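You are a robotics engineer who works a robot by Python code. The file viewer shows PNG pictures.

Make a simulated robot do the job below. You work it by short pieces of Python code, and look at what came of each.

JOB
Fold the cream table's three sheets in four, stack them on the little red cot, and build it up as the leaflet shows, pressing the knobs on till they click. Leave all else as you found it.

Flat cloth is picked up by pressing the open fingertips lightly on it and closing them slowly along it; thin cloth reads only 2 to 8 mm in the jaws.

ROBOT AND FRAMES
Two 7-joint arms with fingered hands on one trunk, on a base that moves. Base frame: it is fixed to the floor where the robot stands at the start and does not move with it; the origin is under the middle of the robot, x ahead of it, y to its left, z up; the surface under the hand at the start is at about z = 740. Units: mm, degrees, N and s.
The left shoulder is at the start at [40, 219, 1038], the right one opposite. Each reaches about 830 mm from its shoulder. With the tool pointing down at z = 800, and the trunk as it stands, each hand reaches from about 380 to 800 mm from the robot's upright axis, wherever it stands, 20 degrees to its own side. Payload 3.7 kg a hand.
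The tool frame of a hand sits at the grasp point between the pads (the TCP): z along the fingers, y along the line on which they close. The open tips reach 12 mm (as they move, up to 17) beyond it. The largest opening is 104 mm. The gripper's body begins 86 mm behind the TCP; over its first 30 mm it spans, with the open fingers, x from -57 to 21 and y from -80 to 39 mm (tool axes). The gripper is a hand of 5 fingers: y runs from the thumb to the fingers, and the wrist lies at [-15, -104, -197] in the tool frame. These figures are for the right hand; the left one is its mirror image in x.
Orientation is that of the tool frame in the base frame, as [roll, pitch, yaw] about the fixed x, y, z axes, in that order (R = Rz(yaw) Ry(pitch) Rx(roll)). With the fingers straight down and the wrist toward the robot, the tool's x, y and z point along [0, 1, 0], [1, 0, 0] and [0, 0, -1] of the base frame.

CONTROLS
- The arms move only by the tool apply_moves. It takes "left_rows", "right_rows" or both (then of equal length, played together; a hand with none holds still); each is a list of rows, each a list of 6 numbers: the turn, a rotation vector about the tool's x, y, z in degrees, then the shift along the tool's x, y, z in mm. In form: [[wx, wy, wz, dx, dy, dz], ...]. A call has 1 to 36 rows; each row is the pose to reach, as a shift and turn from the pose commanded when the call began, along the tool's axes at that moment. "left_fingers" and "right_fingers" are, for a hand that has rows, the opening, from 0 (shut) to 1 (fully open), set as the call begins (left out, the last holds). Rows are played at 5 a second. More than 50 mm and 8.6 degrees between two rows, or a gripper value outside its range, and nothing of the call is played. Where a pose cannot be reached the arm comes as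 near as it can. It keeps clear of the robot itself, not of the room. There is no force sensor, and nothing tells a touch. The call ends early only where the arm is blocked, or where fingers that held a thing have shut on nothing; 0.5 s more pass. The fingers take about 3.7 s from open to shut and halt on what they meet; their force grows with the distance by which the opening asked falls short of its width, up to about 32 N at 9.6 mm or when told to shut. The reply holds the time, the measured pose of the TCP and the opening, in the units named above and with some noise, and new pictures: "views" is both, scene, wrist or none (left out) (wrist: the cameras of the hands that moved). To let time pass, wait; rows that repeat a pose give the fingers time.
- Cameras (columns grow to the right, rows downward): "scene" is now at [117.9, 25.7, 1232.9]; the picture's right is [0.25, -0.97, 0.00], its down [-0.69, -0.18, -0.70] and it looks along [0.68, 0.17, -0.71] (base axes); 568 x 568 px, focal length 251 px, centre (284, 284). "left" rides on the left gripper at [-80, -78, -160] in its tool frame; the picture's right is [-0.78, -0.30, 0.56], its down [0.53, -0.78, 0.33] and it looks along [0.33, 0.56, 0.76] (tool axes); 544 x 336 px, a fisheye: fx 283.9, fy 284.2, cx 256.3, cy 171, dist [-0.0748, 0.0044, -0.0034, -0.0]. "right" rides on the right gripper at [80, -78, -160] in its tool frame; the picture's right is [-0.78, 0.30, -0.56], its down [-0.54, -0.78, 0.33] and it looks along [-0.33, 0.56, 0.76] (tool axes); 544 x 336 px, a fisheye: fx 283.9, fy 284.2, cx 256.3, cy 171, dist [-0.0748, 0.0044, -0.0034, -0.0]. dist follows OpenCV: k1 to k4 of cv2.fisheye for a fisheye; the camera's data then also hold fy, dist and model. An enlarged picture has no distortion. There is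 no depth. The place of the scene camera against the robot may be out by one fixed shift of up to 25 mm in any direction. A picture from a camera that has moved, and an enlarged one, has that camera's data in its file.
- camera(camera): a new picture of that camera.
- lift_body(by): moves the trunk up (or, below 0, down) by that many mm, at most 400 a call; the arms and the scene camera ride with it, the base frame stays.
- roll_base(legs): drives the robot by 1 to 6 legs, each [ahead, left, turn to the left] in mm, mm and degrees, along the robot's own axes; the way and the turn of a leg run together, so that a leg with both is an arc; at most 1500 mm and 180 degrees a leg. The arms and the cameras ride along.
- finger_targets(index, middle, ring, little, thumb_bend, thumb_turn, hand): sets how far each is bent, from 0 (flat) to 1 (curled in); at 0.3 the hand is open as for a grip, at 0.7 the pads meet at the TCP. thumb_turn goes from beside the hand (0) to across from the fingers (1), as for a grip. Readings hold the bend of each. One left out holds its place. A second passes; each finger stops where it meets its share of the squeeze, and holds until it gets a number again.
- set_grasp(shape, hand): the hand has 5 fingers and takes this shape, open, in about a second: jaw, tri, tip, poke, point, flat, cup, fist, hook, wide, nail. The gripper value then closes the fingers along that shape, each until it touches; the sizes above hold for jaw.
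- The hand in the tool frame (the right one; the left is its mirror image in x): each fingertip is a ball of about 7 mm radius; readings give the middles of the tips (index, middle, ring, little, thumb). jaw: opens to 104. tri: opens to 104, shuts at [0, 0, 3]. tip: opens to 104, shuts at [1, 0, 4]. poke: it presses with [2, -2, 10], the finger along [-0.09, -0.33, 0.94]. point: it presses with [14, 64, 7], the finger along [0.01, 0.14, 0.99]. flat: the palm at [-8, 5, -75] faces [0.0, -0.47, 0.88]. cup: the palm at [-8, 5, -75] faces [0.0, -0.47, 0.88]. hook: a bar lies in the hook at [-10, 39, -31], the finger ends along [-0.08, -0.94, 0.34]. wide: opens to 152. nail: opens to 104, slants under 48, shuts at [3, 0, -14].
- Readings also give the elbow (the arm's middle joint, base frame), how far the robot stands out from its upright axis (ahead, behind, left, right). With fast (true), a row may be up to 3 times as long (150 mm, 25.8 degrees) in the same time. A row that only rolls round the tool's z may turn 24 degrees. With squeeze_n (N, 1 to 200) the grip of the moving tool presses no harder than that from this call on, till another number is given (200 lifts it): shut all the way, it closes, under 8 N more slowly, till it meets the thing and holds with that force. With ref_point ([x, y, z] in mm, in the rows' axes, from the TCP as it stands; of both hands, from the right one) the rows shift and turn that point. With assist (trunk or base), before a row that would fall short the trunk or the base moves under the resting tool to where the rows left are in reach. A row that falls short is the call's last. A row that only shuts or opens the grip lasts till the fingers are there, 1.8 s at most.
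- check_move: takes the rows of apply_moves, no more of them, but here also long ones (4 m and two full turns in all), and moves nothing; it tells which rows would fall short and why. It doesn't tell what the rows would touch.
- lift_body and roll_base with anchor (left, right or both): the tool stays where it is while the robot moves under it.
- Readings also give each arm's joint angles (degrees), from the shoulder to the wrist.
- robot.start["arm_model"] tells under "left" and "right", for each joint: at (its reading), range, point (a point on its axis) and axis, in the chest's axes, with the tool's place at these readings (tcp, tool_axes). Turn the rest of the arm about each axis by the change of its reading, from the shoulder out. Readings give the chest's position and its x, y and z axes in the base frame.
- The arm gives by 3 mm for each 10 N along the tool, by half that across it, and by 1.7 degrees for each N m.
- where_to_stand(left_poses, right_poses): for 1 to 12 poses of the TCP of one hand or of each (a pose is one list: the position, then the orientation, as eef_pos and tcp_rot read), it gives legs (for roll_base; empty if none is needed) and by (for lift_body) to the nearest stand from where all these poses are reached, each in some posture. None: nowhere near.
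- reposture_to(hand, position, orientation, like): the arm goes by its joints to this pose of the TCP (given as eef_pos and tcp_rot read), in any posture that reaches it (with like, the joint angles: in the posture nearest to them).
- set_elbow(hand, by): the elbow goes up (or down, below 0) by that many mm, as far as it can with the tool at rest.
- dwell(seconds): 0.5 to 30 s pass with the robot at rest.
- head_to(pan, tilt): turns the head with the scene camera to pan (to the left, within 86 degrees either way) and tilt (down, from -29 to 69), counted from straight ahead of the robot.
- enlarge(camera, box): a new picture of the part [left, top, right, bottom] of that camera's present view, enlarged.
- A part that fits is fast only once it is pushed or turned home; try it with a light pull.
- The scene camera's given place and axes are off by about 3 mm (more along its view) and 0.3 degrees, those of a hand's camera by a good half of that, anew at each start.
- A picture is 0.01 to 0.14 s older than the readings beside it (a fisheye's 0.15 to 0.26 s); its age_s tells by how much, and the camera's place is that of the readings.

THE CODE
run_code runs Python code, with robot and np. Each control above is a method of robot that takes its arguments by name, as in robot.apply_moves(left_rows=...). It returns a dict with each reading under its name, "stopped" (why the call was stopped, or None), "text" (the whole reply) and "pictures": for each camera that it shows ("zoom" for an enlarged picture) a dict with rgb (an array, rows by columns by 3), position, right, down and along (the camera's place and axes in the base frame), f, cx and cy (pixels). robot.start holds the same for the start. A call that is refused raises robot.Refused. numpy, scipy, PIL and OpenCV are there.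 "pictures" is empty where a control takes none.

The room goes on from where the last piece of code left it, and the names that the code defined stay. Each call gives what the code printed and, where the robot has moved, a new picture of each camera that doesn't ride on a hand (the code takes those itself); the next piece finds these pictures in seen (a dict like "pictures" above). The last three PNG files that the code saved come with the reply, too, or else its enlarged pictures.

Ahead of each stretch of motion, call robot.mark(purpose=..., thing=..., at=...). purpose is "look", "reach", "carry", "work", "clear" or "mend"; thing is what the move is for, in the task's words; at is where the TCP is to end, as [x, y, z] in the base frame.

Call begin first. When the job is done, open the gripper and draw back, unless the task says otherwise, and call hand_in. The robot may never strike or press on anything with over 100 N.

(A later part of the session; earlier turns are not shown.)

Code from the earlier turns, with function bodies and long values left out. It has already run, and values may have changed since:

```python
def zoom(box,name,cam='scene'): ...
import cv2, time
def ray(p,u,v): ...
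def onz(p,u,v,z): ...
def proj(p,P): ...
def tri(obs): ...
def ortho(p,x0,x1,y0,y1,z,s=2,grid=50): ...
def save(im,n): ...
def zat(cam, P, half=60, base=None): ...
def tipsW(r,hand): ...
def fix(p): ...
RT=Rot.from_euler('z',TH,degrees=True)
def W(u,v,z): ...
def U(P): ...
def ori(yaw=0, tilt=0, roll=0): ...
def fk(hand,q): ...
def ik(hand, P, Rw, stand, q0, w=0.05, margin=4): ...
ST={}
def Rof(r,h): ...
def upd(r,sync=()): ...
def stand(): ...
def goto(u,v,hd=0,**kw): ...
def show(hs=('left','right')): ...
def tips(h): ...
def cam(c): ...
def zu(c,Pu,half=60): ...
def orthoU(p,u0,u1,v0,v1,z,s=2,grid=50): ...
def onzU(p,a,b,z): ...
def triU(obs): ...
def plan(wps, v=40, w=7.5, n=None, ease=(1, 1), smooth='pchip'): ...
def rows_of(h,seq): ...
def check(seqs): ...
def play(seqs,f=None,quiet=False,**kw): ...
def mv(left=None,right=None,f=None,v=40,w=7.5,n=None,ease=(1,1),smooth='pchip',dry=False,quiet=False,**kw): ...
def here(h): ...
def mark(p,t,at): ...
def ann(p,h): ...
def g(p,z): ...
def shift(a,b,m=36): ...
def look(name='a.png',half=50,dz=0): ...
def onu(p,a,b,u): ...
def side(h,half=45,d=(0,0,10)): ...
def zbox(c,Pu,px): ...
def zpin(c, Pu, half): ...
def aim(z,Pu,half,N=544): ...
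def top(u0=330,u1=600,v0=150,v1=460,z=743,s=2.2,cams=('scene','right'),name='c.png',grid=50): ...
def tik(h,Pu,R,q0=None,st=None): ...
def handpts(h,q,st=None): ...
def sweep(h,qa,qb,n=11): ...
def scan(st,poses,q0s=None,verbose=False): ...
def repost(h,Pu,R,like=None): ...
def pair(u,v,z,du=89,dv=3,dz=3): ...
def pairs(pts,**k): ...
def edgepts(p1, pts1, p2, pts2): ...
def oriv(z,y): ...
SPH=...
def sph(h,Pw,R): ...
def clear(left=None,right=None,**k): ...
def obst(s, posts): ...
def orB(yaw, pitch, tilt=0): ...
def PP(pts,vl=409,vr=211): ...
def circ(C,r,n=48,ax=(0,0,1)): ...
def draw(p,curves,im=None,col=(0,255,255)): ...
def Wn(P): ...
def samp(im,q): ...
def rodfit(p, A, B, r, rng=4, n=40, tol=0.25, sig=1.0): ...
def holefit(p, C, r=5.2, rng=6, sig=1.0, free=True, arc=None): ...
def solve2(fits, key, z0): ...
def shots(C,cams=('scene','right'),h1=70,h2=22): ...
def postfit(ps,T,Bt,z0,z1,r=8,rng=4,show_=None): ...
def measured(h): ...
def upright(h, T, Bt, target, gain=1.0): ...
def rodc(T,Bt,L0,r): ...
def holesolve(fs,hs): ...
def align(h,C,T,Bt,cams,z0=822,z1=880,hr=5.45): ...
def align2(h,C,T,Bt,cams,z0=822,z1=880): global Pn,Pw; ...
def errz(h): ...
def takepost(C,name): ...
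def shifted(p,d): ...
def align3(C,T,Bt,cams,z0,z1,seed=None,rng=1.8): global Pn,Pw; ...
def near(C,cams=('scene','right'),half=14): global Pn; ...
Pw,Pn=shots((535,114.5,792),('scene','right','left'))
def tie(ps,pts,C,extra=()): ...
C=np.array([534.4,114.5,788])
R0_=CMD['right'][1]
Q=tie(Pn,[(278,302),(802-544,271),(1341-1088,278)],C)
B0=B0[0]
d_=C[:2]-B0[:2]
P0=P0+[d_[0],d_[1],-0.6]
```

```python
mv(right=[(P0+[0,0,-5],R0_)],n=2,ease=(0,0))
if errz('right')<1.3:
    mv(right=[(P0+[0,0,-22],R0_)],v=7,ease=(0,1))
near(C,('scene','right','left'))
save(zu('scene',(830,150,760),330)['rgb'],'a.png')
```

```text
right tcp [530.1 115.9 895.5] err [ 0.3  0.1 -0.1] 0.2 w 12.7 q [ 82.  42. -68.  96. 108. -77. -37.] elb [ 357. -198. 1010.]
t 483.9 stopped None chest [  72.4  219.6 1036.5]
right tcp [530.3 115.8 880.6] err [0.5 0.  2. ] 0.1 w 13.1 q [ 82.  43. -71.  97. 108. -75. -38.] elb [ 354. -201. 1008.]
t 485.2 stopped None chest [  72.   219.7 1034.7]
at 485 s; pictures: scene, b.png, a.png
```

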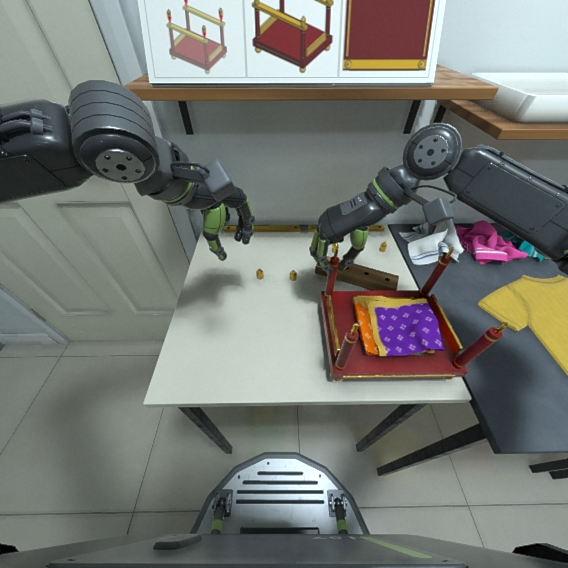

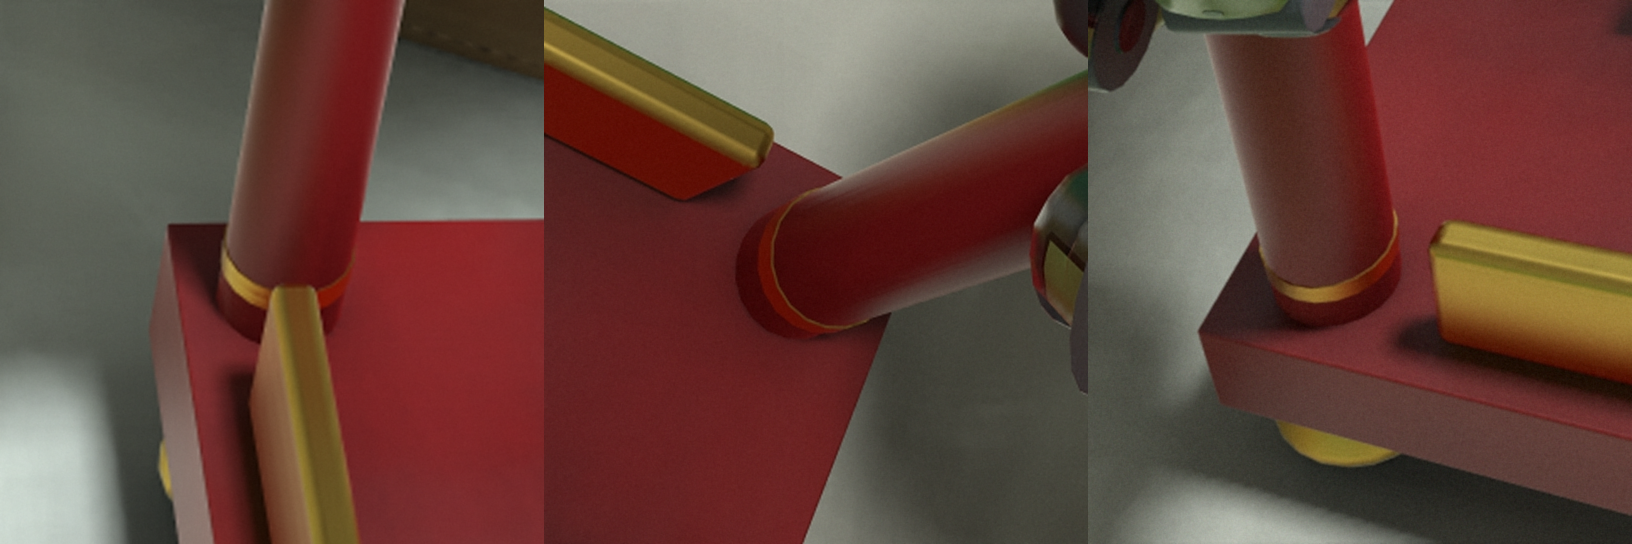

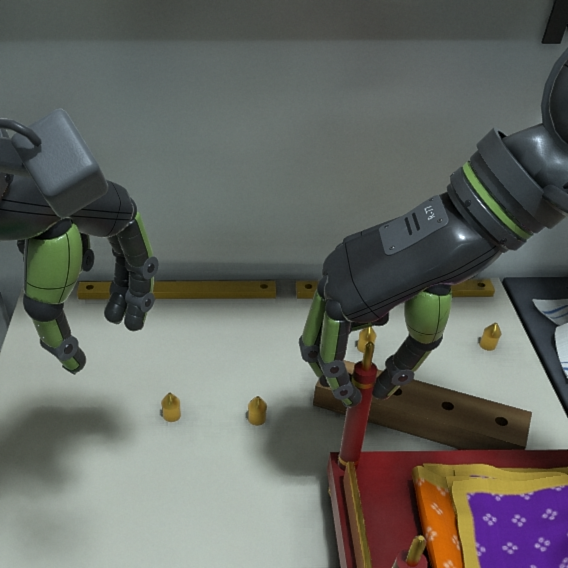

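```python
mark('clear','post (far left)',P0+[0,0,45])
mv(right=[(P0+[0,0,-20.5],R0_)],f=36,n=3,quiet=True)
mv(right=[(P0+[2,0,15],R0_),(P0+[8,-5,45],ori(85))],v=25)
a=zu('scene',(838,400,750),60); b=zu('left',(838,400,750),60); c=zu('scene',(838,150,750),60); d=zu('left',(838,150,750),60)
save(np.vstack([np.hstack([a['rgb'][:544,:544],b['rgb']]),np.hstack([c['rgb'][:544,:544],d['rgb']])]),'a.png')
e=zu('scene',(838,-90,750),60); save(e['rgb'],'b.png')
```

```text
right tcp [538.6 111.3 945.9] err [0.8 0.5 0.3] 0.2 w 34.5 q [ 89.  42. -68.  94. 110. -80. -31.] elb [ 359. -197. 1037.]
t 488.8 stopped None chest [  72.4  219.6 1034.7]
at 489 s; pictures: scene, a.png, b.png
```

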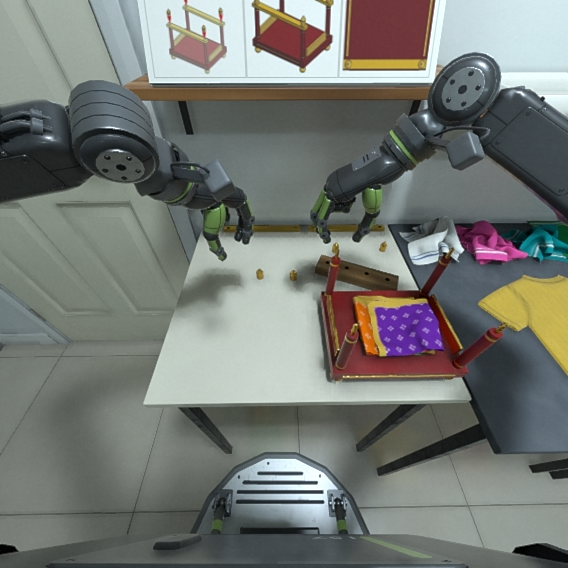

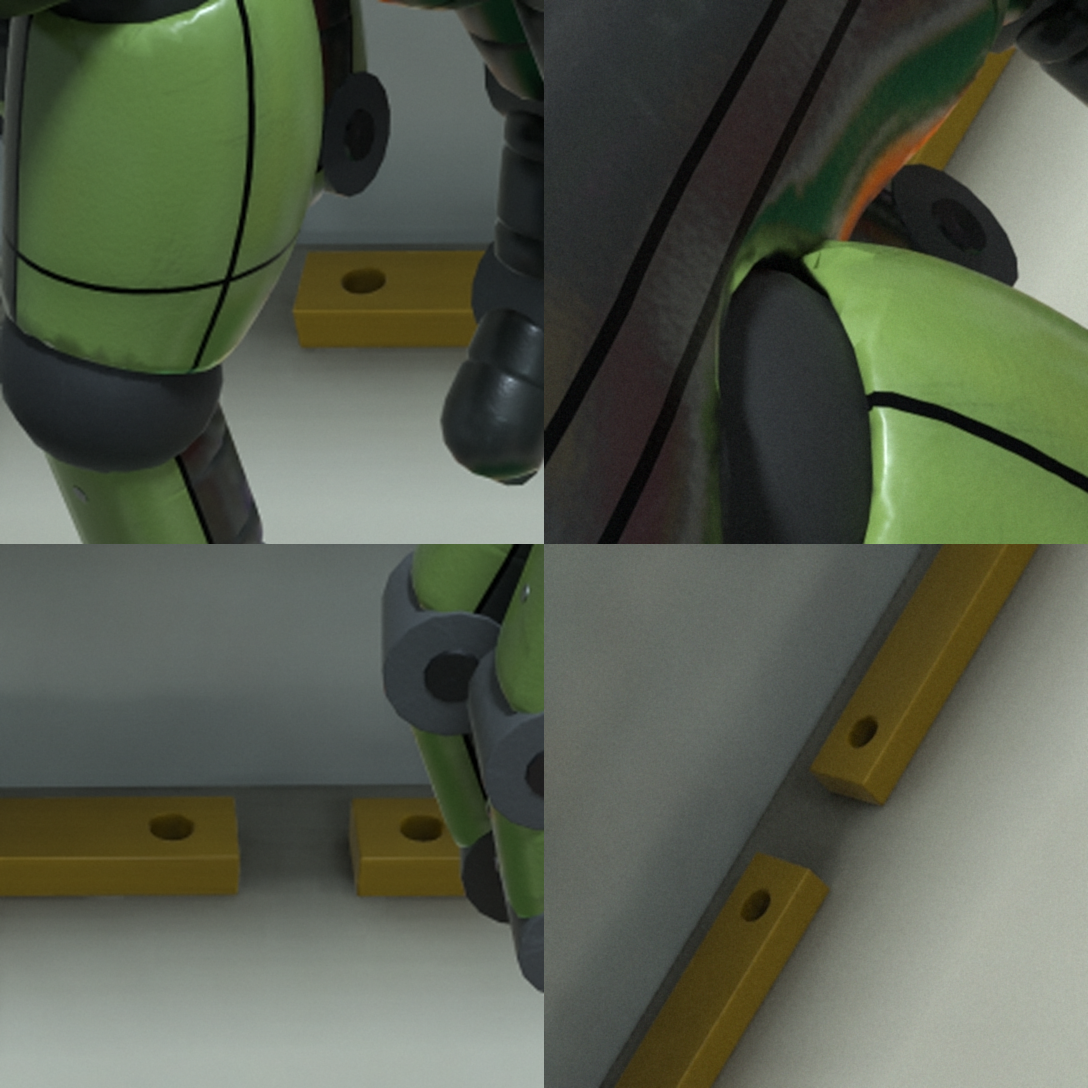

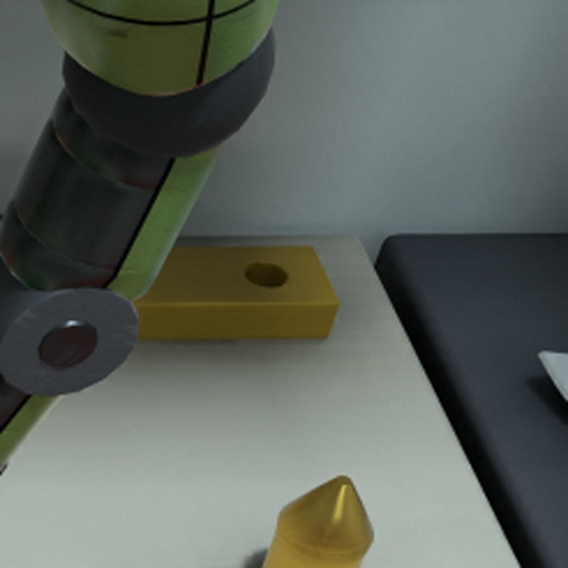

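```python
print('L rail: bot front',onzU(c,238,349,742),'top front',triU([(c,240,313),(d,264,324)]),'top back',triU([(c,235,254),(d,216,309)]),'hole',triU([(c,172,283),(d,212,361)]))
print('R rail: bot front',onzU(c,357,350,742),onzU(d,340,261,742),'top front',triU([(c,356,313),(d,318,240)]),'top back',triU([(c,353,254),(d,268,227)]))
for zt in (752,): 
    print('holes',onzU(a,363,281,zt),onzU(c,172,283,zt),onzU(c,421,283,zt),onzU(e,266,274,zt))
    print('top front',onzU(a,293,311,zt),onzU(c,240,313,zt),onzU(e,339,303,zt),'back',onzU(a,305,251,zt),onzU(c,235,254,zt),onzU(e,313,246,zt))
print('bottom front',onzU(a,300,347,742),onzU(e,328,338,742))
print('table edge',onzU(a,400,246,742),onzU(c,290,242,742),onzU(e,280,237,742),onzU(d,830-544,680-544,742))
ps=cam('scene'); pl=cam('left'); pr=cam('right')
save(np.vstack([pl['rgb'],pr['rgb']]),'a.png'); save(robot.enlarge(camera='scene',box=[150,80,250,180])['pictures']['zoom']['rgb'],'b.png')
```

```text
L rail: bot front [827.11945303 160.19323949 742.        ] top front (array([845.1, 158.4, 739.2]), [0.9, 0.9]) top back (array([866. , 158.8, 739.3]), [0.5, 0.5]) hole (array([855.3, 172.9, 739.6]), [0.7, 0.7])
R rail: bot front [826.72893462 134.88434759 742.        ] [830.22392643 135.88082389 742.        ] top front (array([837.1, 134.2, 745.1]), [1.0, 1.0]) top back (array([862.3, 133.2, 741.9]), [0.4, 0.4])
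holes [835.18815685 382.21952584 752.        ] [836.72971656 174.27778459 752.        ] [836.64594451 121.34358213 752.        ] [839.70178052 -86.30932842 752.        ]
top front [824.35259598 395.73602774 752.        ] [826.08615221 160.30121126 752.        ] [828.82646171 -99.74703442 752.        ] back [846.27395672 396.57764204 752.        ] [847.16228969 160.42226272 752.        ] [850.35495566 -99.66356554 752.        ]
bottom front [825.06443324 396.11376791 742.        ] [ 829.57816156 -100.47288074  742.        ]
table edge [862.37566055 379.50324725 742.        ] [865.8680758  147.02048249 742.        ] [868.23170406 -99.67628773 742.        ] [876.61247109 106.72155561 742.        ]
at 489 s; pictures: a.png, b.png
```

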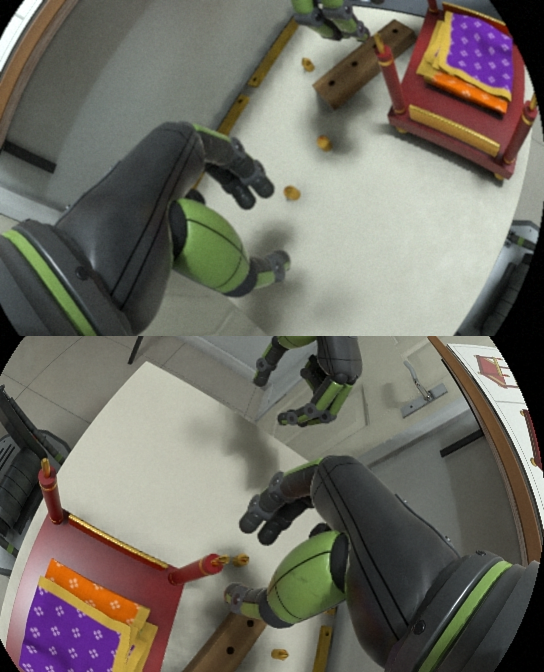

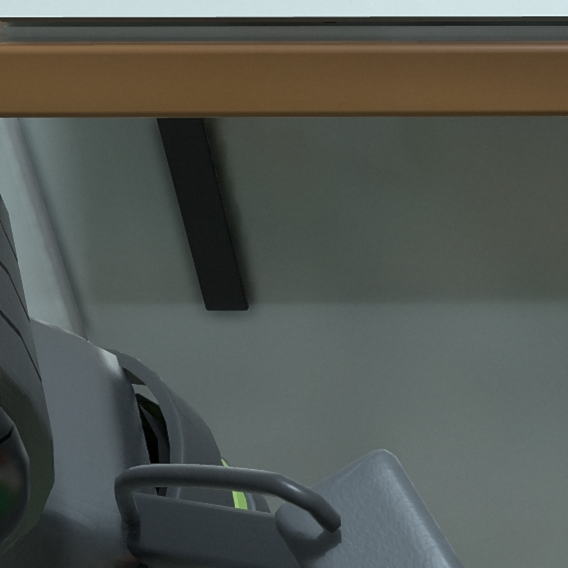

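```python
p1=fix(robot.enlarge(camera='scene',box=[170,115,210,155])['pictures']['zoom'])
p2=robot.enlarge(camera='right',box=[415,85,475,145])['pictures']['zoom']
p3=robot.enlarge(camera='left',box=[20,135,80,195])['pictures']['zoom']
save(np.hstack([p1['rgb'][:544,:544],p2['rgb'],p3['rgb']]),'a.png')
```

```text
at 489 s; pictures: a.png
```

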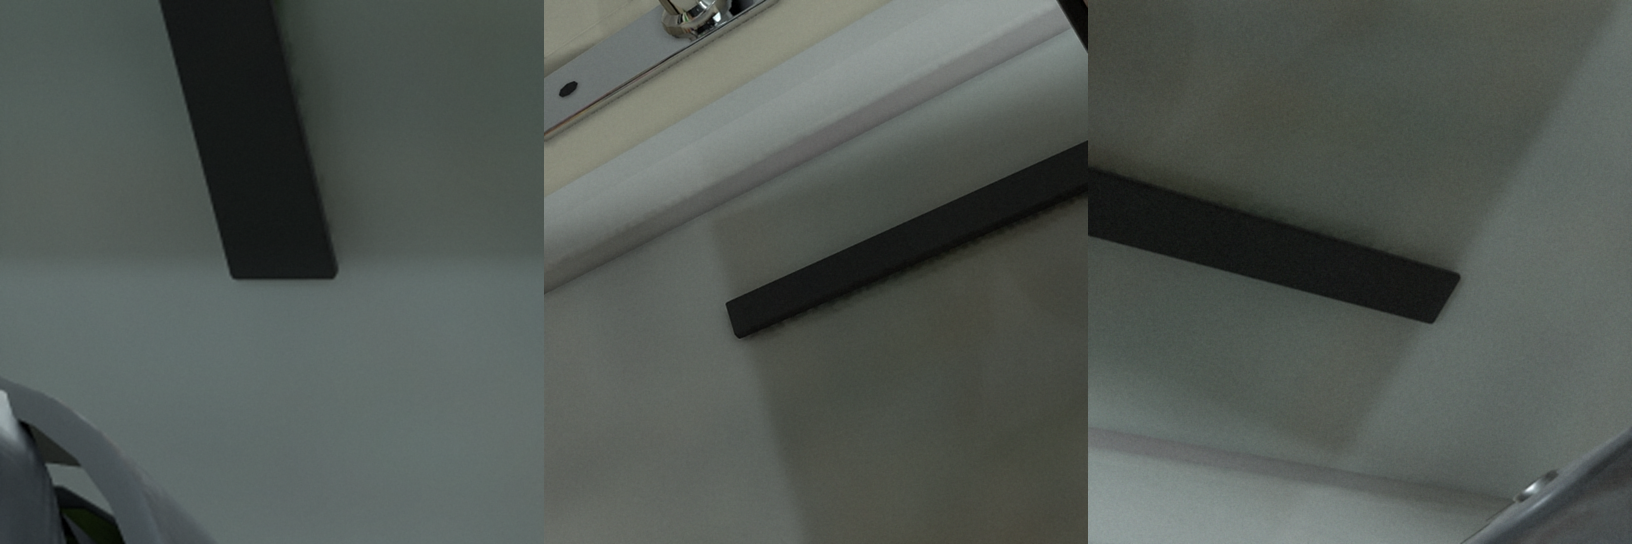

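```python
print('left corner',triU([(p1,231,278),(p2,727-544,304),(p3,1433-1088,323)]))
print('right corner',triU([(p1,334,278),(p2,738-544,336),(p3,1459-1088,277)]))
z=zu('scene',here('right')+[0,0,55],100)
im=z['rgb'].copy(); Pm,Rm=measured('right'); Rm=RT.inv()*Rm
for y in range(-80,81,20):
    q=proj(z,Wn(Pm+Rm.apply([[10,y,-130],[10,y,20]]))); cv2.line(im,tuple(q[0].astype(int)),tuple(q[1].astype(int)),(0,255,255) if y==0 else (255,255,0),1); cv2.putText(im,str(y),tuple(q[1].astype(int)),0,.4,(255,0,0))
for zz in range(-120,21,20):
    q=proj(z,Wn(Pm+Rm.apply([[10,-80,zz],[10,80,zz]]))); cv2.line(im,tuple(q[0].astype(int)),tuple(q[1].astype(int)),(255,255,0),1); cv2.putText(im,str(zz),tuple(q[1].astype(int)),0,.4,(255,0,0))
save(cv2.resize(im,None,fx=1.6,fy=1.6,interpolation=cv2.INTER_CUBIC),'a.png'); print(ST['right_fingertips'])
```

```text
left corner (array([ 861.2,  447. , 1003.5]), [0.2, 1.8, 1.8])
right corner (array([ 862. ,  430.1, 1003.6]), [0.6, 1.6, 2.0])
[[8.5, 25.3, 4.3], [-9.2, 25.0, 3.7], [-26.5, -6.9, -55.3], [-35.8, -7.9, -61.9], [0.5, -26.0, 3.3]]
at 489 s; pictures: a.png
```

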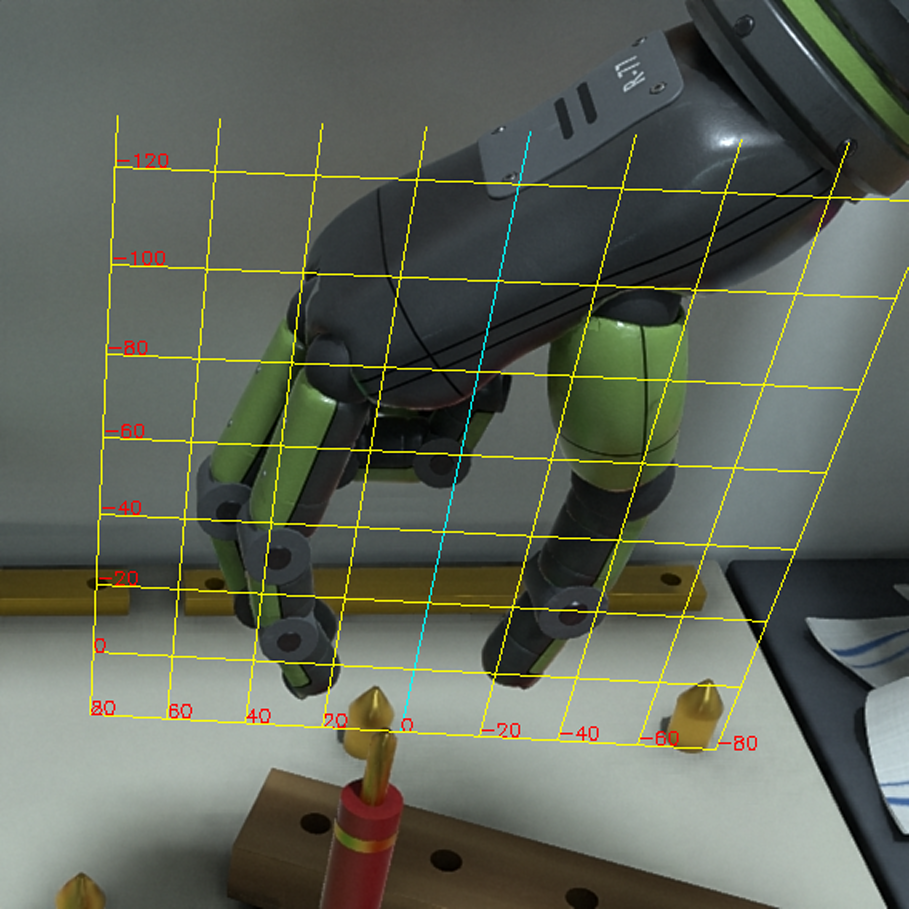

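```python
POSTS=[(377.3,-95.6,921,5),(537,-93.2,921,5),(374.3,112.1,921,5),(534.4,114.5,921,5)]
def armclr(h,s,tops,q=None,st=None,verbose=False):
    q=np.array(ST[h+'_joint angles'] if q is None else q,float); out=[]; st=st or stand()
    for Pw_,R_ in s[h]:
        q,e,a=ik(h,Pw_,R_,st,q); J=handpts(h,q,st)[1]; m=999
        pts=np.r_[np.linspace(J[1],J[3],12),np.linspace(J[3],J[5],14),np.linspace(J[5],J[6],3)]
        for (u,v,zt,r) in tops:
            d=np.sqrt((pts[:,0]-u)**2+(pts[:,1]-v)**2+np.maximum(pts[:,2]-zt,0)**2)-50-r; m=min(m,d.min())
        out.append(round(m))
    print(h,'arm',out,'q',q.round(),'err',round(e,1),'elbow',J[3].round(),'wrist',J[5].round()); return q
oD=ori(0,12)
R=[((610,65,945),ori(42,3)),((715,28,865),ori(8,9)),((808,17.5,785),oD),((817,17.5,758),oD)]
s=clear(None,R); obst(s,POSTS+[(744,-69,770,9),(742,73,770,9)]); q=armclr('right',s,POSTS); r=mv(right=R,dry=True)
L=[((680,290,860),ori(-10,8)),((806,278,785),oD),((815,278,756),oD)]
s=clear(L); q=armclr('left',s,POSTS); r=mv(left=L,dry=True)
for ro in (0,-15,-30): tik('left',(376,8,915),ori(0,0,ro),[105,10,-95,110,70,-80,70])
for st in ((0,220,0,1036),(0,120,0,1036),(-30,220,0,1036)): tik('right',(376,8,915),ori(0,0,0),[85,50,-70,130,50,-100,90],st)
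```

```text
hand-hand [97, 102, 111, 123, 136, 151, 168, 173, 175, 164, 152, 148, 156, 171, 186, 194, 197]
right posts [7, 10, 19, 30, 44, 60, 77, 90, 99, 105, 95, 78, 61, 55, 50, 41, 39] shelf 21
right arm [93, 98, 103, 106, 108, 110, 110, 107, 100, 89, 74, 56, 35, 16, 2, -5, -7] q [ 76.  22. -81.  48.  49. -41.  40.] err 0.0 elbow [ 402. -103.  964.] wrist [674.   3. 929.]
17 rows
every row is in reach
right fingertips at the last pose, as now bent (base frame): [[834.0, 123.0, 759.0], [836.0, 105.0, 759.0], [795.0, 84.0, 810.0], [794.0, 73.0, 817.0], [785.0, 108.0, 750.0]]
hand-hand [94, 98, 89, 63, 45, 36, 35, 50, 76, 101, 116, 121]
left arm [234, 222, 205, 190, 179, 172, 170, 167, 165, 168, 169, 169] q [ 81.   4. -97.  39.  51. -42.  56.] err 0.0 elbow [425. 441. 986.] wrist [672. 293. 927.]
12 rows
every row is in reach
left fingertips at the last pose, as now bent (base frame): [[805.0, 364.0, 757.0], [803.0, 382.0, 757.0], [757.0, 392.0, 809.0], [752.0, 403.0, 814.0], [752.0, 367.0, 747.0]]
left [376   8 915] [115. -19. -90.  96.  79. -93. 115.] 12.7 1.8 elbow [ 376.  314. 1161.]
left [376   8 915] [105. -15. -86. 105.  65. -94. 125.] 0.0 0.0 elbow [ 402.  336. 1115.]
left [376   8 915] [ 94.  -8. -84. 116.  50. -93. 132.] 0.0 0.0 elbow [ 421.  371. 1059.]
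right [376   8 915] [ 86.  64. -65. 140.  69. -95.  71.] 1.2 0.2 elbow [ 193. -278. 1033.]
right [376   8 915] [  88.   40.  -70.  137.   65. -106.   88.] 0.0 0.0 elbow [ 294. -290. 1036.]
right [376   8 915] [ 85.  62. -66. 134.  67. -93.  68.] 0.0 0.0 elbow [ 174. -271. 1030.]
at 489 s; pictures: scene
```

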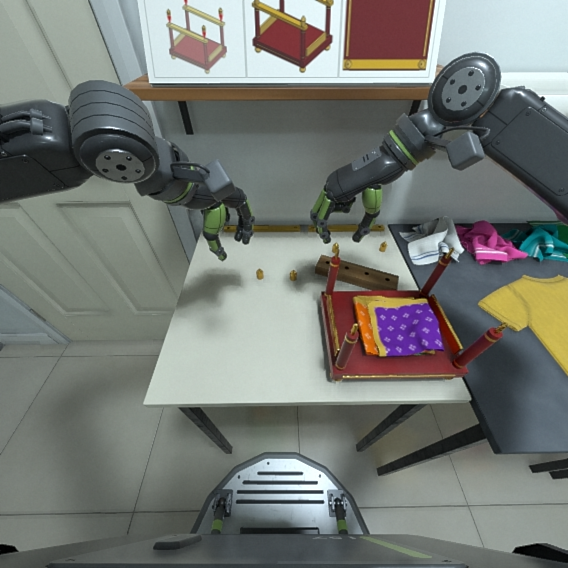

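```python
import inspect
p=cam('scene')
save(p['rgb'],'a.png')
show()
```

```text
left tcp [530.2 301.2 934.4] err [ 0.2  1.2 -0.6] 0.3 w 38.0 q [106.  43. -89. 116.  79. -69.  48.] elb [ 347.  641. 1101.]
right tcp [538.6 111.3 945.9] err [0.8 0.5 0.3] 0.2 w 34.5 q [ 89.  42. -68.  94. 110. -80. -31.] elb [ 359. -197. 1037.]
t 488.8 stopped None chest [  72.4  219.6 1034.7]
at 489 s; pictures: a.png
```

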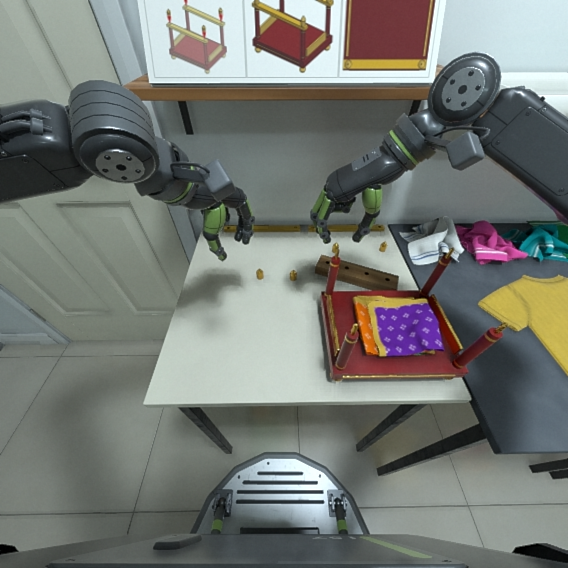

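```python
print({k:v for k,v in ST.items() if 'stand' in k or 'out' in k or 'ahead' in k})
print(POSTS)
print(SPH)
for tl in (4,8,12):
    oD=ori(0,tl)
    for mid in ([((610,65,955),ori(42,0)),((715,28,880),ori(8,tl/2))],[((640,70,950),ori(50,0)),((735,35,870),ori(20,tl/2))]):
        R_=mid+[((808,17.5,785),oD),((817,17.5,758),oD),((775,17.5,758),oD)]
        s=plan({'right':R_}); print(tl); armclr('right',s,POSTS)
```

```text
{'stands out': [540.0, 410.0, 480.0, 490.0], "left joints allow a turn about the tool's z of": [190.0, -160.0], "right joints allow a turn about the tool's z of": [220.0, -130.0]}
[(377.3, -95.6, 921, 5), (537, -93.2, 921, 5), (374.3, 112.1, 921, 5), (534.4, 114.5, 921, 5)]
[[   0.    0.    0.   14.]
 [  -3.   20.  -15.   16.]
 [   0.  -20.  -15.   14.]
 [  -3.   35.  -40.   20.]
 [   0.  -40.  -45.   18.]
 [ -30.   35.  -62.   24.]
 [   0.   35.  -70.   22.]
 [   0.  -55.  -75.   22.]
 [ -35.   15.  -95.   26.]
 [   0.   15.  -95.   24.]
 [ -35.  -20. -115.   26.]
 [   0.  -20. -115.   24.]
 [   0.  -58. -105.   24.]
 [ -17.  -50. -140.   40.]
 [ -15.  -80. -172.   42.]
 [ -15. -104. -197.   48.]
 [  76.  -85. -170.   28.]
 [  40. -100. -190.   18.]]
4
right arm [94, 98, 104, 108, 111, 113, 114, 113, 109, 103, 94, 80, 62, 45, 29, 19, 7, -1, -1] q [ 78.  27. -84.  57.  55. -51.  40.] err 0.0 elbow [ 396. -127.  977.] wrist [657.   3. 947.]
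4
right arm [92, 94, 96, 98, 98, 98, 96, 90, 81, 69, 57, 44, 31, 20, 7, 0, 0] q [ 79.  27. -86.  57.  56. -50.  41.] err 0.0 elbow [ 396. -128.  980.] wrist [657.   3. 947.]
8
right arm [94, 98, 104, 108, 111, 113, 114, 113, 110, 104, 94, 79, 63, 43, 24, 9, -3, -7, -9] q [ 77.  29. -84.  62.  49. -49.  46.] err 0.0 elbow [ 389. -139.  972.] wrist [644.   3. 939.]
8
right arm [92, 94, 96, 98, 98, 98, 96, 90, 82, 70, 57, 41, 24, 9, -3, -7, -9] q [ 77.  29. -85.  62.  49. -48.  46.] err 0.0 elbow [ 389. -139.  973.] wrist [644.   3. 939.]
12
right arm [94, 98, 104, 108, 111, 113, 114, 113, 110, 104, 93, 78, 60, 37, 17, -1, -10, -14, -14] q [ 75.  31. -84.  66.  42. -47.  52.] err 0.0 elbow [ 383. -148.  965.] wrist [632.   3. 929.]
12
right arm [92, 94, 96, 98, 98, 98, 95, 90, 82, 71, 53, 35, 16, -1, -10, -14, -14] q [ 75.  31. -83.  66.  42. -47.  51.] err 0.0 elbow [ 382. -148.  963.] wrist [632.   3. 929.]
at 489 s; pictures: none, as the robot has not moved
```

```python
oD=ori(0,8)
Lp=[((620,295,905),ori(-20,3)),((720,284,860),ori(-7,6)),((797,278,815),oD)]
Rp=[((610,70,955),ori(48,0)),((720,32,890),ori(14,5)),((797,17.5,815),oD)]
s=clear(Lp,Rp); obst(s,POSTS); armclr('right',s['right'] and s,POSTS); armclr('left',s,POSTS)
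print(mv(left=Lp,right=Rp,dry=True))
```

```text
hand-hand [97, 105, 116, 127, 137, 149, 140, 128, 115, 100, 84, 70, 60, 54, 52]
left posts [157, 159, 163, 168, 174, 176, 163, 152, 142, 134, 130, 134, 142, 149, 152] shelf 20
right posts [8, 15, 27, 40, 56, 73, 91, 106, 118, 127, 118, 116, 121, 124, 125] shelf -3
right arm [93, 98, 103, 106, 108, 109, 109, 105, 99, 90, 76, 58, 41, 31, 28] q [ 82.  26. -82.  56.  56. -52.  38.] err 0.0 elbow [ 401. -123.  999.] wrist [666.   3. 996.]
left arm [237, 233, 226, 219, 212, 205, 198, 192, 187, 182, 180, 180, 178, 179, 179] q [ 88.   8. -97.  47.  59. -52.  53.] err 0.0 elbow [ 428.  462. 1025.] wrist [666. 293. 996.]
15 rows
every row is in reach
left fingertips at the last pose, as now bent (base frame): [[787.0, 362.0, 814.0], [785.0, 380.0, 814.0], [743.0, 391.0, 869.0], [738.0, 402.0, 875.0], [734.0, 365.0, 808.0]]
right fingertips at the last pose, as now bent (base frame): [[814.0, 120.0, 815.0], [816.0, 102.0, 815.0], [778.0, 82.0, 869.0], [778.0, 71.0, 875.0], [765.0, 106.0, 809.0]]
{'stopped': None, 'text': 'every row is in reach\nleft fingertips at the last pose, as now bent (base frame): [[787.0, 362.0, 814.0], [785.0, 380.0, 814.0], [743.0, 391.0, 869.0], [738.0, 402.0, 875.0], [734.0, 365.0, 808.0]]\nright fingertips at the last pose, as now bent (base frame): [[814.0, 120.0, 815.0], [816.0, 102.0, 815.0], [778.0, 82.0, 869.0], [778.0, 71.0, 875.0], [765.0, 106.0, 809.0]]', 'every row is in reach': '', 'left fingertips at the last pose, as now bent (base frame)': [[787.0, 362.0, 814.0], [785.0, 380.0, 814.0], [743.0, 391.0, 869.0], [738.0, 402.0, 875.0], [734.0, 365.0, 808.0]], 'right fingertips at the last pose, as now bent (base frame)': [[814.0, 120.0, 815.0], [816.0, 102.0, 815.0], [778.0, 82.0, 869.0], [778.0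, 71.0, 875.0], [765.0, 106.0, 809.0]], 'pictures': {}}
at 489 s; pictures: scene
```

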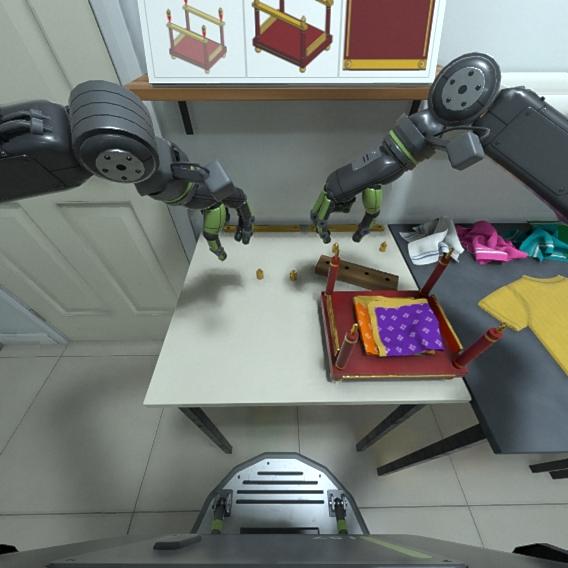

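```python
Lp=[((610,296,895),ori(-20,3)),((715,284,850),ori(-7,6)),((797,278,812),oD)]
Rp=[((600,72,942),ori(52,2)),((705,32,862),ori(15,6)),((797,17.5,815),oD)]
s=clear(Lp,Rp); obst(s,POSTS); armclr('right',s,POSTS)
A=[min(np.sqrt(np.maximum(659-a[:,0],0)**2+np.maximum(1085-a[:,2],0)**2)-SPH[:,3]) for a in [np.array([U(p) for p in sph('right',*x)]) for x in s['right']]]
print(np.round(A))
if min(A)>8:
    mark('reach','the two gold rails',(797,17.5,815))
    mv(left=Lp,right=Rp,f=30)
    pl,pr=cam('left'),cam('right')
    save(np.vstack([pl['rgb'],pr['rgb']]),'a.png')
```

```text
hand-hand [98, 106, 118, 129, 141, 152, 145, 132, 118, 102, 85, 71, 61, 55, 53]
left posts [156, 158, 162, 167, 174, 165, 152, 141, 132, 125, 122, 128, 138, 147, 151] shelf 28
right posts [7, 12, 22, 36, 51, 68, 83, 95, 103, 96, 86, 93, 111, 121, 125] shelf 25
right arm [93, 97, 102, 105, 106, 107, 104, 97, 88, 76, 61, 44, 32, 27, 25] q [ 81.  26. -80.  56.  55. -53.  38.] err 0.0 elbow [ 401. -123.  995.] wrist [666.   3. 996.]
[63. 58. 49. 40. 31. 26. 25. 25. 28. 32. 30. 25. 30. 38. 41.]
left tcp [797.4 277.8 811.4] err [ 0.4 -0.2 -0.6] 0.2 w 30.1 q [ 88.   8. -96.  48.  57. -52.  54.] elb [ 427.  465. 1023.]
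right tcp [797.3  16.3 814.7] err [ 0.3 -1.2 -0.3] 0.1 w 30.4 q [ 82.  27. -81.  57.  55. -52.  39.] elb [ 399. -126.  999.]
t 492.4 stopped None chest [  73.8  219.  1036.5]
at 492 s; pictures: scene, a.png
```

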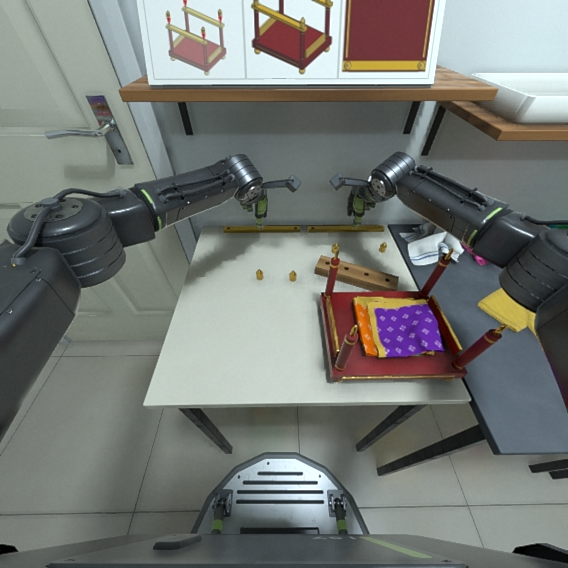

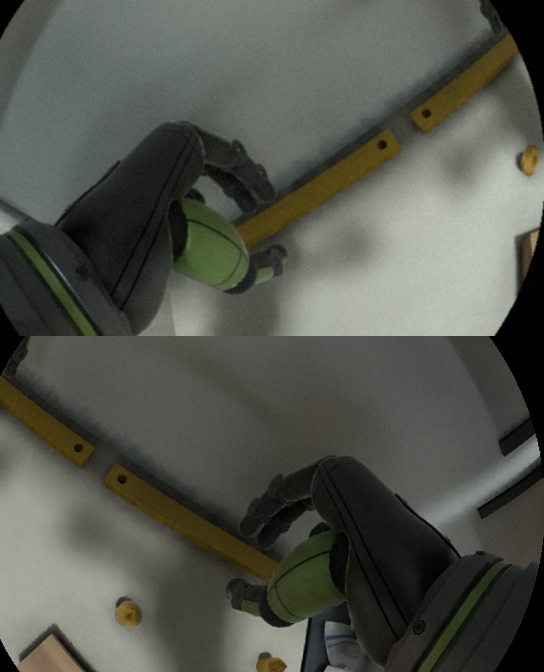

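```python
print('left cam', onzU(pl,382,145,752).round(1), onzU(pl,426,114,752).round(1))
print('right cam', onzU(pr,79,448-336,752).round(1), onzU(pr,122,479-336,752).round(1))
z1=zu('left',(836,200,752),60); z2=zu('right',(838,95,752),60); z3=zu('scene',(836,280,752),135); z4=zu('scene',(838,17,752),135)
print([z['rgb'].shape for z in (z1,z2,z3,z4)])
save(np.hstack([z1['rgb'][:544,:544],z2['rgb'][:544,:544]]),'a.png'); save(np.hstack([z3['rgb'][:544,:544],z4['rgb'][:544,:544]]),'b.png')
```

```text
left cam [840.2 174.8 752. ] [840.  122.2 752. ]
right cam [837.8 178.6 752. ] [837.8 125.6 752. ]
[(544, 544, 3), (544, 544, 3), (568, 568, 3), (568, 568, 3)]
at 492 s; pictures: a.png, b.png
```

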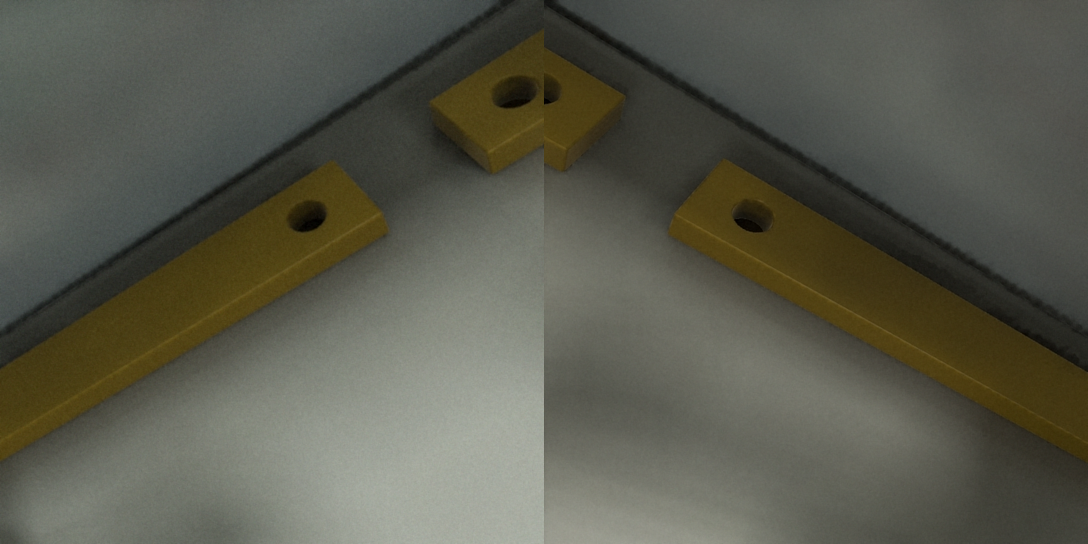

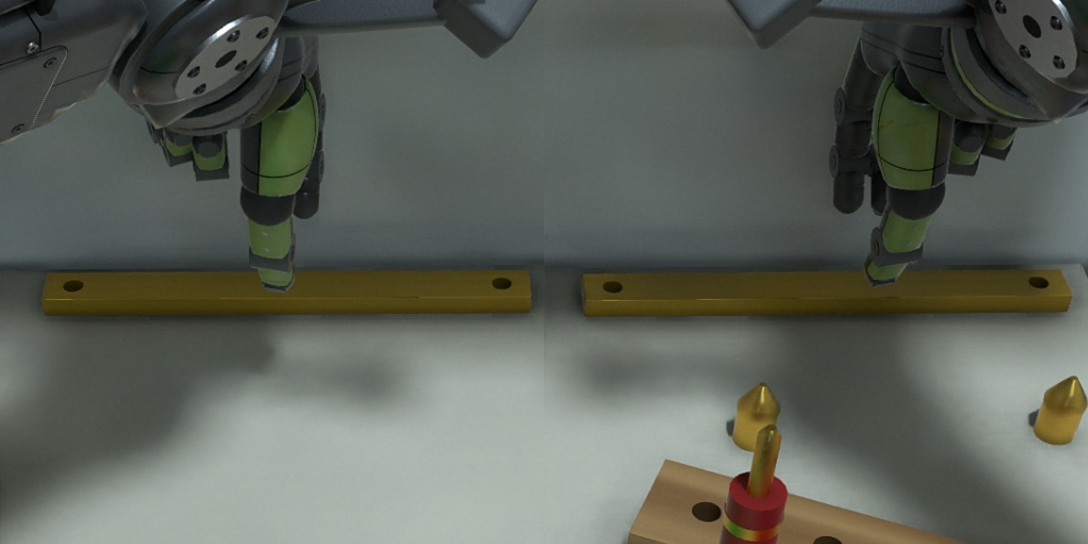

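```python
for z,pts in ((z3,[(73,286),(501,284)]),(z4,[(612-544,287),(1039-544,283)])):
    print([onzU(z,*p,752).round(1) for p in pts])
print('L own',onzU(z1,307,216,752).round(1),onzU(z1,514,91,752).round(1))
print('R own',onzU(z2,753-544,216,752).round(1))
print(triU([(z1,307,216),(z3,501,284)]),triU([(z2,753-544,216),(z4,68,287),(z1,514,91)]))
# corners, own cameras
print('L top',[onzU(z1,*p,752).round(1) for p in [(335,162),(381,213),(0,368),(0,437)]],'bottom',[onzU(z1,*p,742).round(1) for p in [(387,232),(0,460)]])
print('R top',[onzU(z2,p[0]-544,p[1],752).round(1) for p in [(724,159),(674,215),(1087,373),(1087,440)]],'bottom',[onzU(z2,p[0]-544,p[1],742).round(1) for p in [(670,235),(1087,463)]])
print('wall line',[onzU(z1,*p,742).round(1) for p in [(0,333),(500,3)]],[onzU(z2,p[0]-544,p[1],742).round(1) for p in [(560,10),(1087,335)]])
for h in ('left','right'): print(h,[U(x).round(1) for x in ST[h+'_fingertips']] if h+'_fingertips' in ST else [k for k in ST if h in k])
```

```text
[array([835.2, 382.1, 752. ]), array([836.3, 174.7, 752. ])]
[array([836.4, 121.6, 752. ]), array([839.1, -86.3, 752. ])]
L own [839.8 174.7 752. ] [839.9 121.5 752. ]
R own [837.7 125.3 752. ]
(array([843.1, 174.2, 747.2]), [0.1, 0.1]) (array([836.7, 123.1, 753.7]), [2.0, 2.1, 1.8])
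L top [array([849.8, 161.1, 752. ]), array([829.3, 161.1, 752. ]), array([850. , 268.7, 752. ]), array([829. , 276.4, 752. ])] bottom [array([829.8, 161.3, 742. ]), array([828.3, 282.7, 742. ])]
R top [array([848.1, 139.3, 752. ]), array([826.3, 138.8, 752. ]), array([851. ,  26.2, 752. ]), array([830.6,  18.6, 752. ])] bottom [array([826.8, 138.4, 742. ]), array([829.9,  12.3, 742. ])]
wall line [array([869.2, 267.8, 742. ]), array([872.9, 103.8, 742. ])] [array([868.2, 193.7, 742. ]), array([871.1,  27.7, 742. ])]
left [array([-6.6, 23.2,  3.7]), array([11.2, 21. ,  3.5]), array([ 23.8, -10.2, -54.9]), array([ 35.5, -11.9, -61.8]), array([ -1.8, -22.3,   2.9])]
right [array([10.1, 20.8,  3.9]), array([-5.9, 23.1,  3.2]), array([-27.1,  -3.8, -55.3]), array([-37.2,  -3.8, -61.7]), array([ -3.5, -22.2,   2.5])]
at 492 s; pictures: none, as the robot has not moved
```

```python
mark('reach','the two gold rails',(817,22.5,760))
r=upd(robot.set_elbow(hand='right',by=65)); show(('right',))
Lp=[((814,276,780),oD),((816.5,276,758.5),oD)]
Rp=[((814.5,22.5,782),oD),((817,22.5,760.3),oD)]
s=plan({'right':Rp+[((770,22.5,760),oD)]}); armclr('right',s,POSTS)
print(ST['left_fingertips'],ST['right_fingertips'])
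```

```text
right tcp [797.6  16.6 815.2] err [ 0.6 -0.9  0.2] 0.1 w 30.4 q [  98.   24. -116.   57.   76.  -38.   48.] elb [ 404. -115. 1068.]
t 493.6 stopped None chest [  73.8  219.3 1036.9]
right arm [56, 46, 29, 25, 23, 23] q [  93.   27. -118.   65.   63.  -36.   62.] err 0.0 elbow [ 402. -130. 1046.] wrist [639.   8. 941.]
[[-9.2, 22.3, 3.7], [8.7, 22.1, 3.5], [24.8, -7.4, -54.9], [36.6, -7.7, -61.8], [0.8, -22.4, 2.9]] [[7.6, 21.8, 3.9], [-8.5, 22.3, 3.2], [-26.5, -6.9, -55.3], [-36.5, -8.0, -61.7], [-0.9, -22.5, 2.5]]
at 494 s; pictures: scene
```

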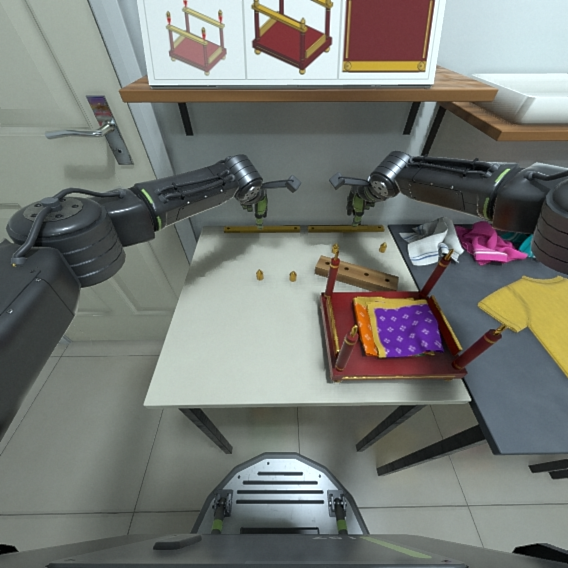

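```python
Lp=[((814,278.5,778),oD),((816.5,278.5,758.5),oD)]
Rp=[((814.5,21,780),oD),((817,21,760.3),oD)]
mv(left=Lp,right=Rp,v=18)
print(ST['left_fingertips'],ST['right_fingertips'])
za=zu('left',(830,278,752),45); zb=zu('right',(830,21,752),45)
save(np.hstack([za['rgb'],zb['rgb']]),'a.png')
```

```text
left tcp [818.4 278.6 761. ] err [1.9 0.1 2.5] 0.2 w 30.6 q [ 82.   1. -94.  31.  59. -44.  46.] elb [425. 423. 991.]
right tcp [817.9  19.9 761.2] err [ 0.9 -1.1  0.9] 0.2 w 30.4 q [  89.   18. -113.   43.   78.  -34.   40.] elb [ 416.  -83. 1022.]
t 495.2 stopped None chest [  72.9  219.1 1036.9]
[[-9.2, 22.3, 3.7], [8.7, 21.6, 2.4], [24.8, -7.4, -54.9], [36.6, -7.7, -61.8], [0.8, -22.4, 2.9]] [[7.6, 21.8, 3.9], [-8.5, 22.3, 3.2], [-26.5, -6.9, -55.3], [-36.5, -8.0, -61.7], [-0.9, -22.5, 2.5]]
at 495 s; pictures: scene, a.png
```

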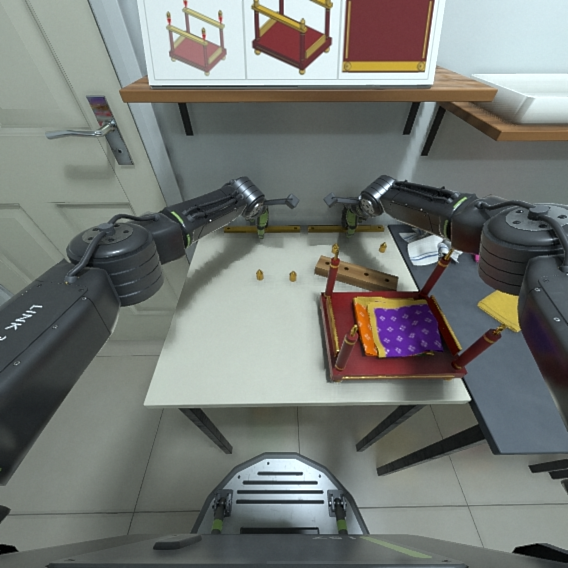

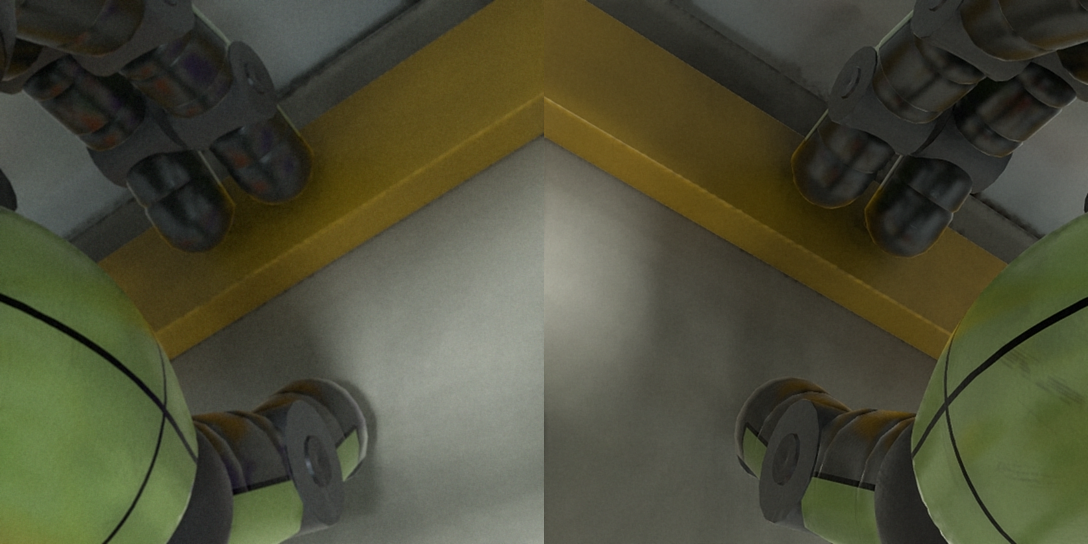

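```python
mark('work','slide the two gold rails away from the wall',(772,21,759.5))
mv(left=[((814,278.5,759.3),oD),((771,278.5,759.3),oD)],right=[((814.5,21,759.3),oD),((772,21,759.3),oD)],v=9)
print(ST['left_fingertips'],ST['right_fingertips'])
z1=zu('left',(795,220,752),75); z2=zu('right',(795,80,752),75); z3=zu('scene',(795,280,752),135); z4=zu('scene',(795,17,752),135)
save(np.hstack([z1['rgb'][:544,:544],z2['rgb'][:544,:544]]),'a.png'); save(np.hstack([z3['rgb'][:544,:544],z4['rgb'][:544,:544]]),'b.png')
```

```text
left tcp [771.9 278.5 760.9] err [0.9 0.  1.6] 0.3 w 30.4 q [ 84.  12. -99.  57.  50. -51.  64.] elb [ 424.  486. 1002.]
right tcp [772.4  19.8 760.1] err [ 0.4 -1.2  0.8] 0.2 w 30.6 q [  95.   27. -120.   64.   64.  -35.   61.] elb [ 401. -127. 1050.]
t 497.1 stopped None chest [  72.9  219.1 1036.5]
[[-9.2, 22.3, 3.7], [8.4, 21.1, 3.2], [24.8, -7.4, -54.9], [36.6, -7.7, -61.8], [0.8, -22.4, 2.9]] [[7.6, 21.8, 3.9], [-8.5, 22.3, 3.2], [-26.5, -6.9, -55.3], [-36.5, -8.0, -61.7], [-0.9, -22.5, 2.5]]
at 497 s; pictures: scene, a.png, b.png
```

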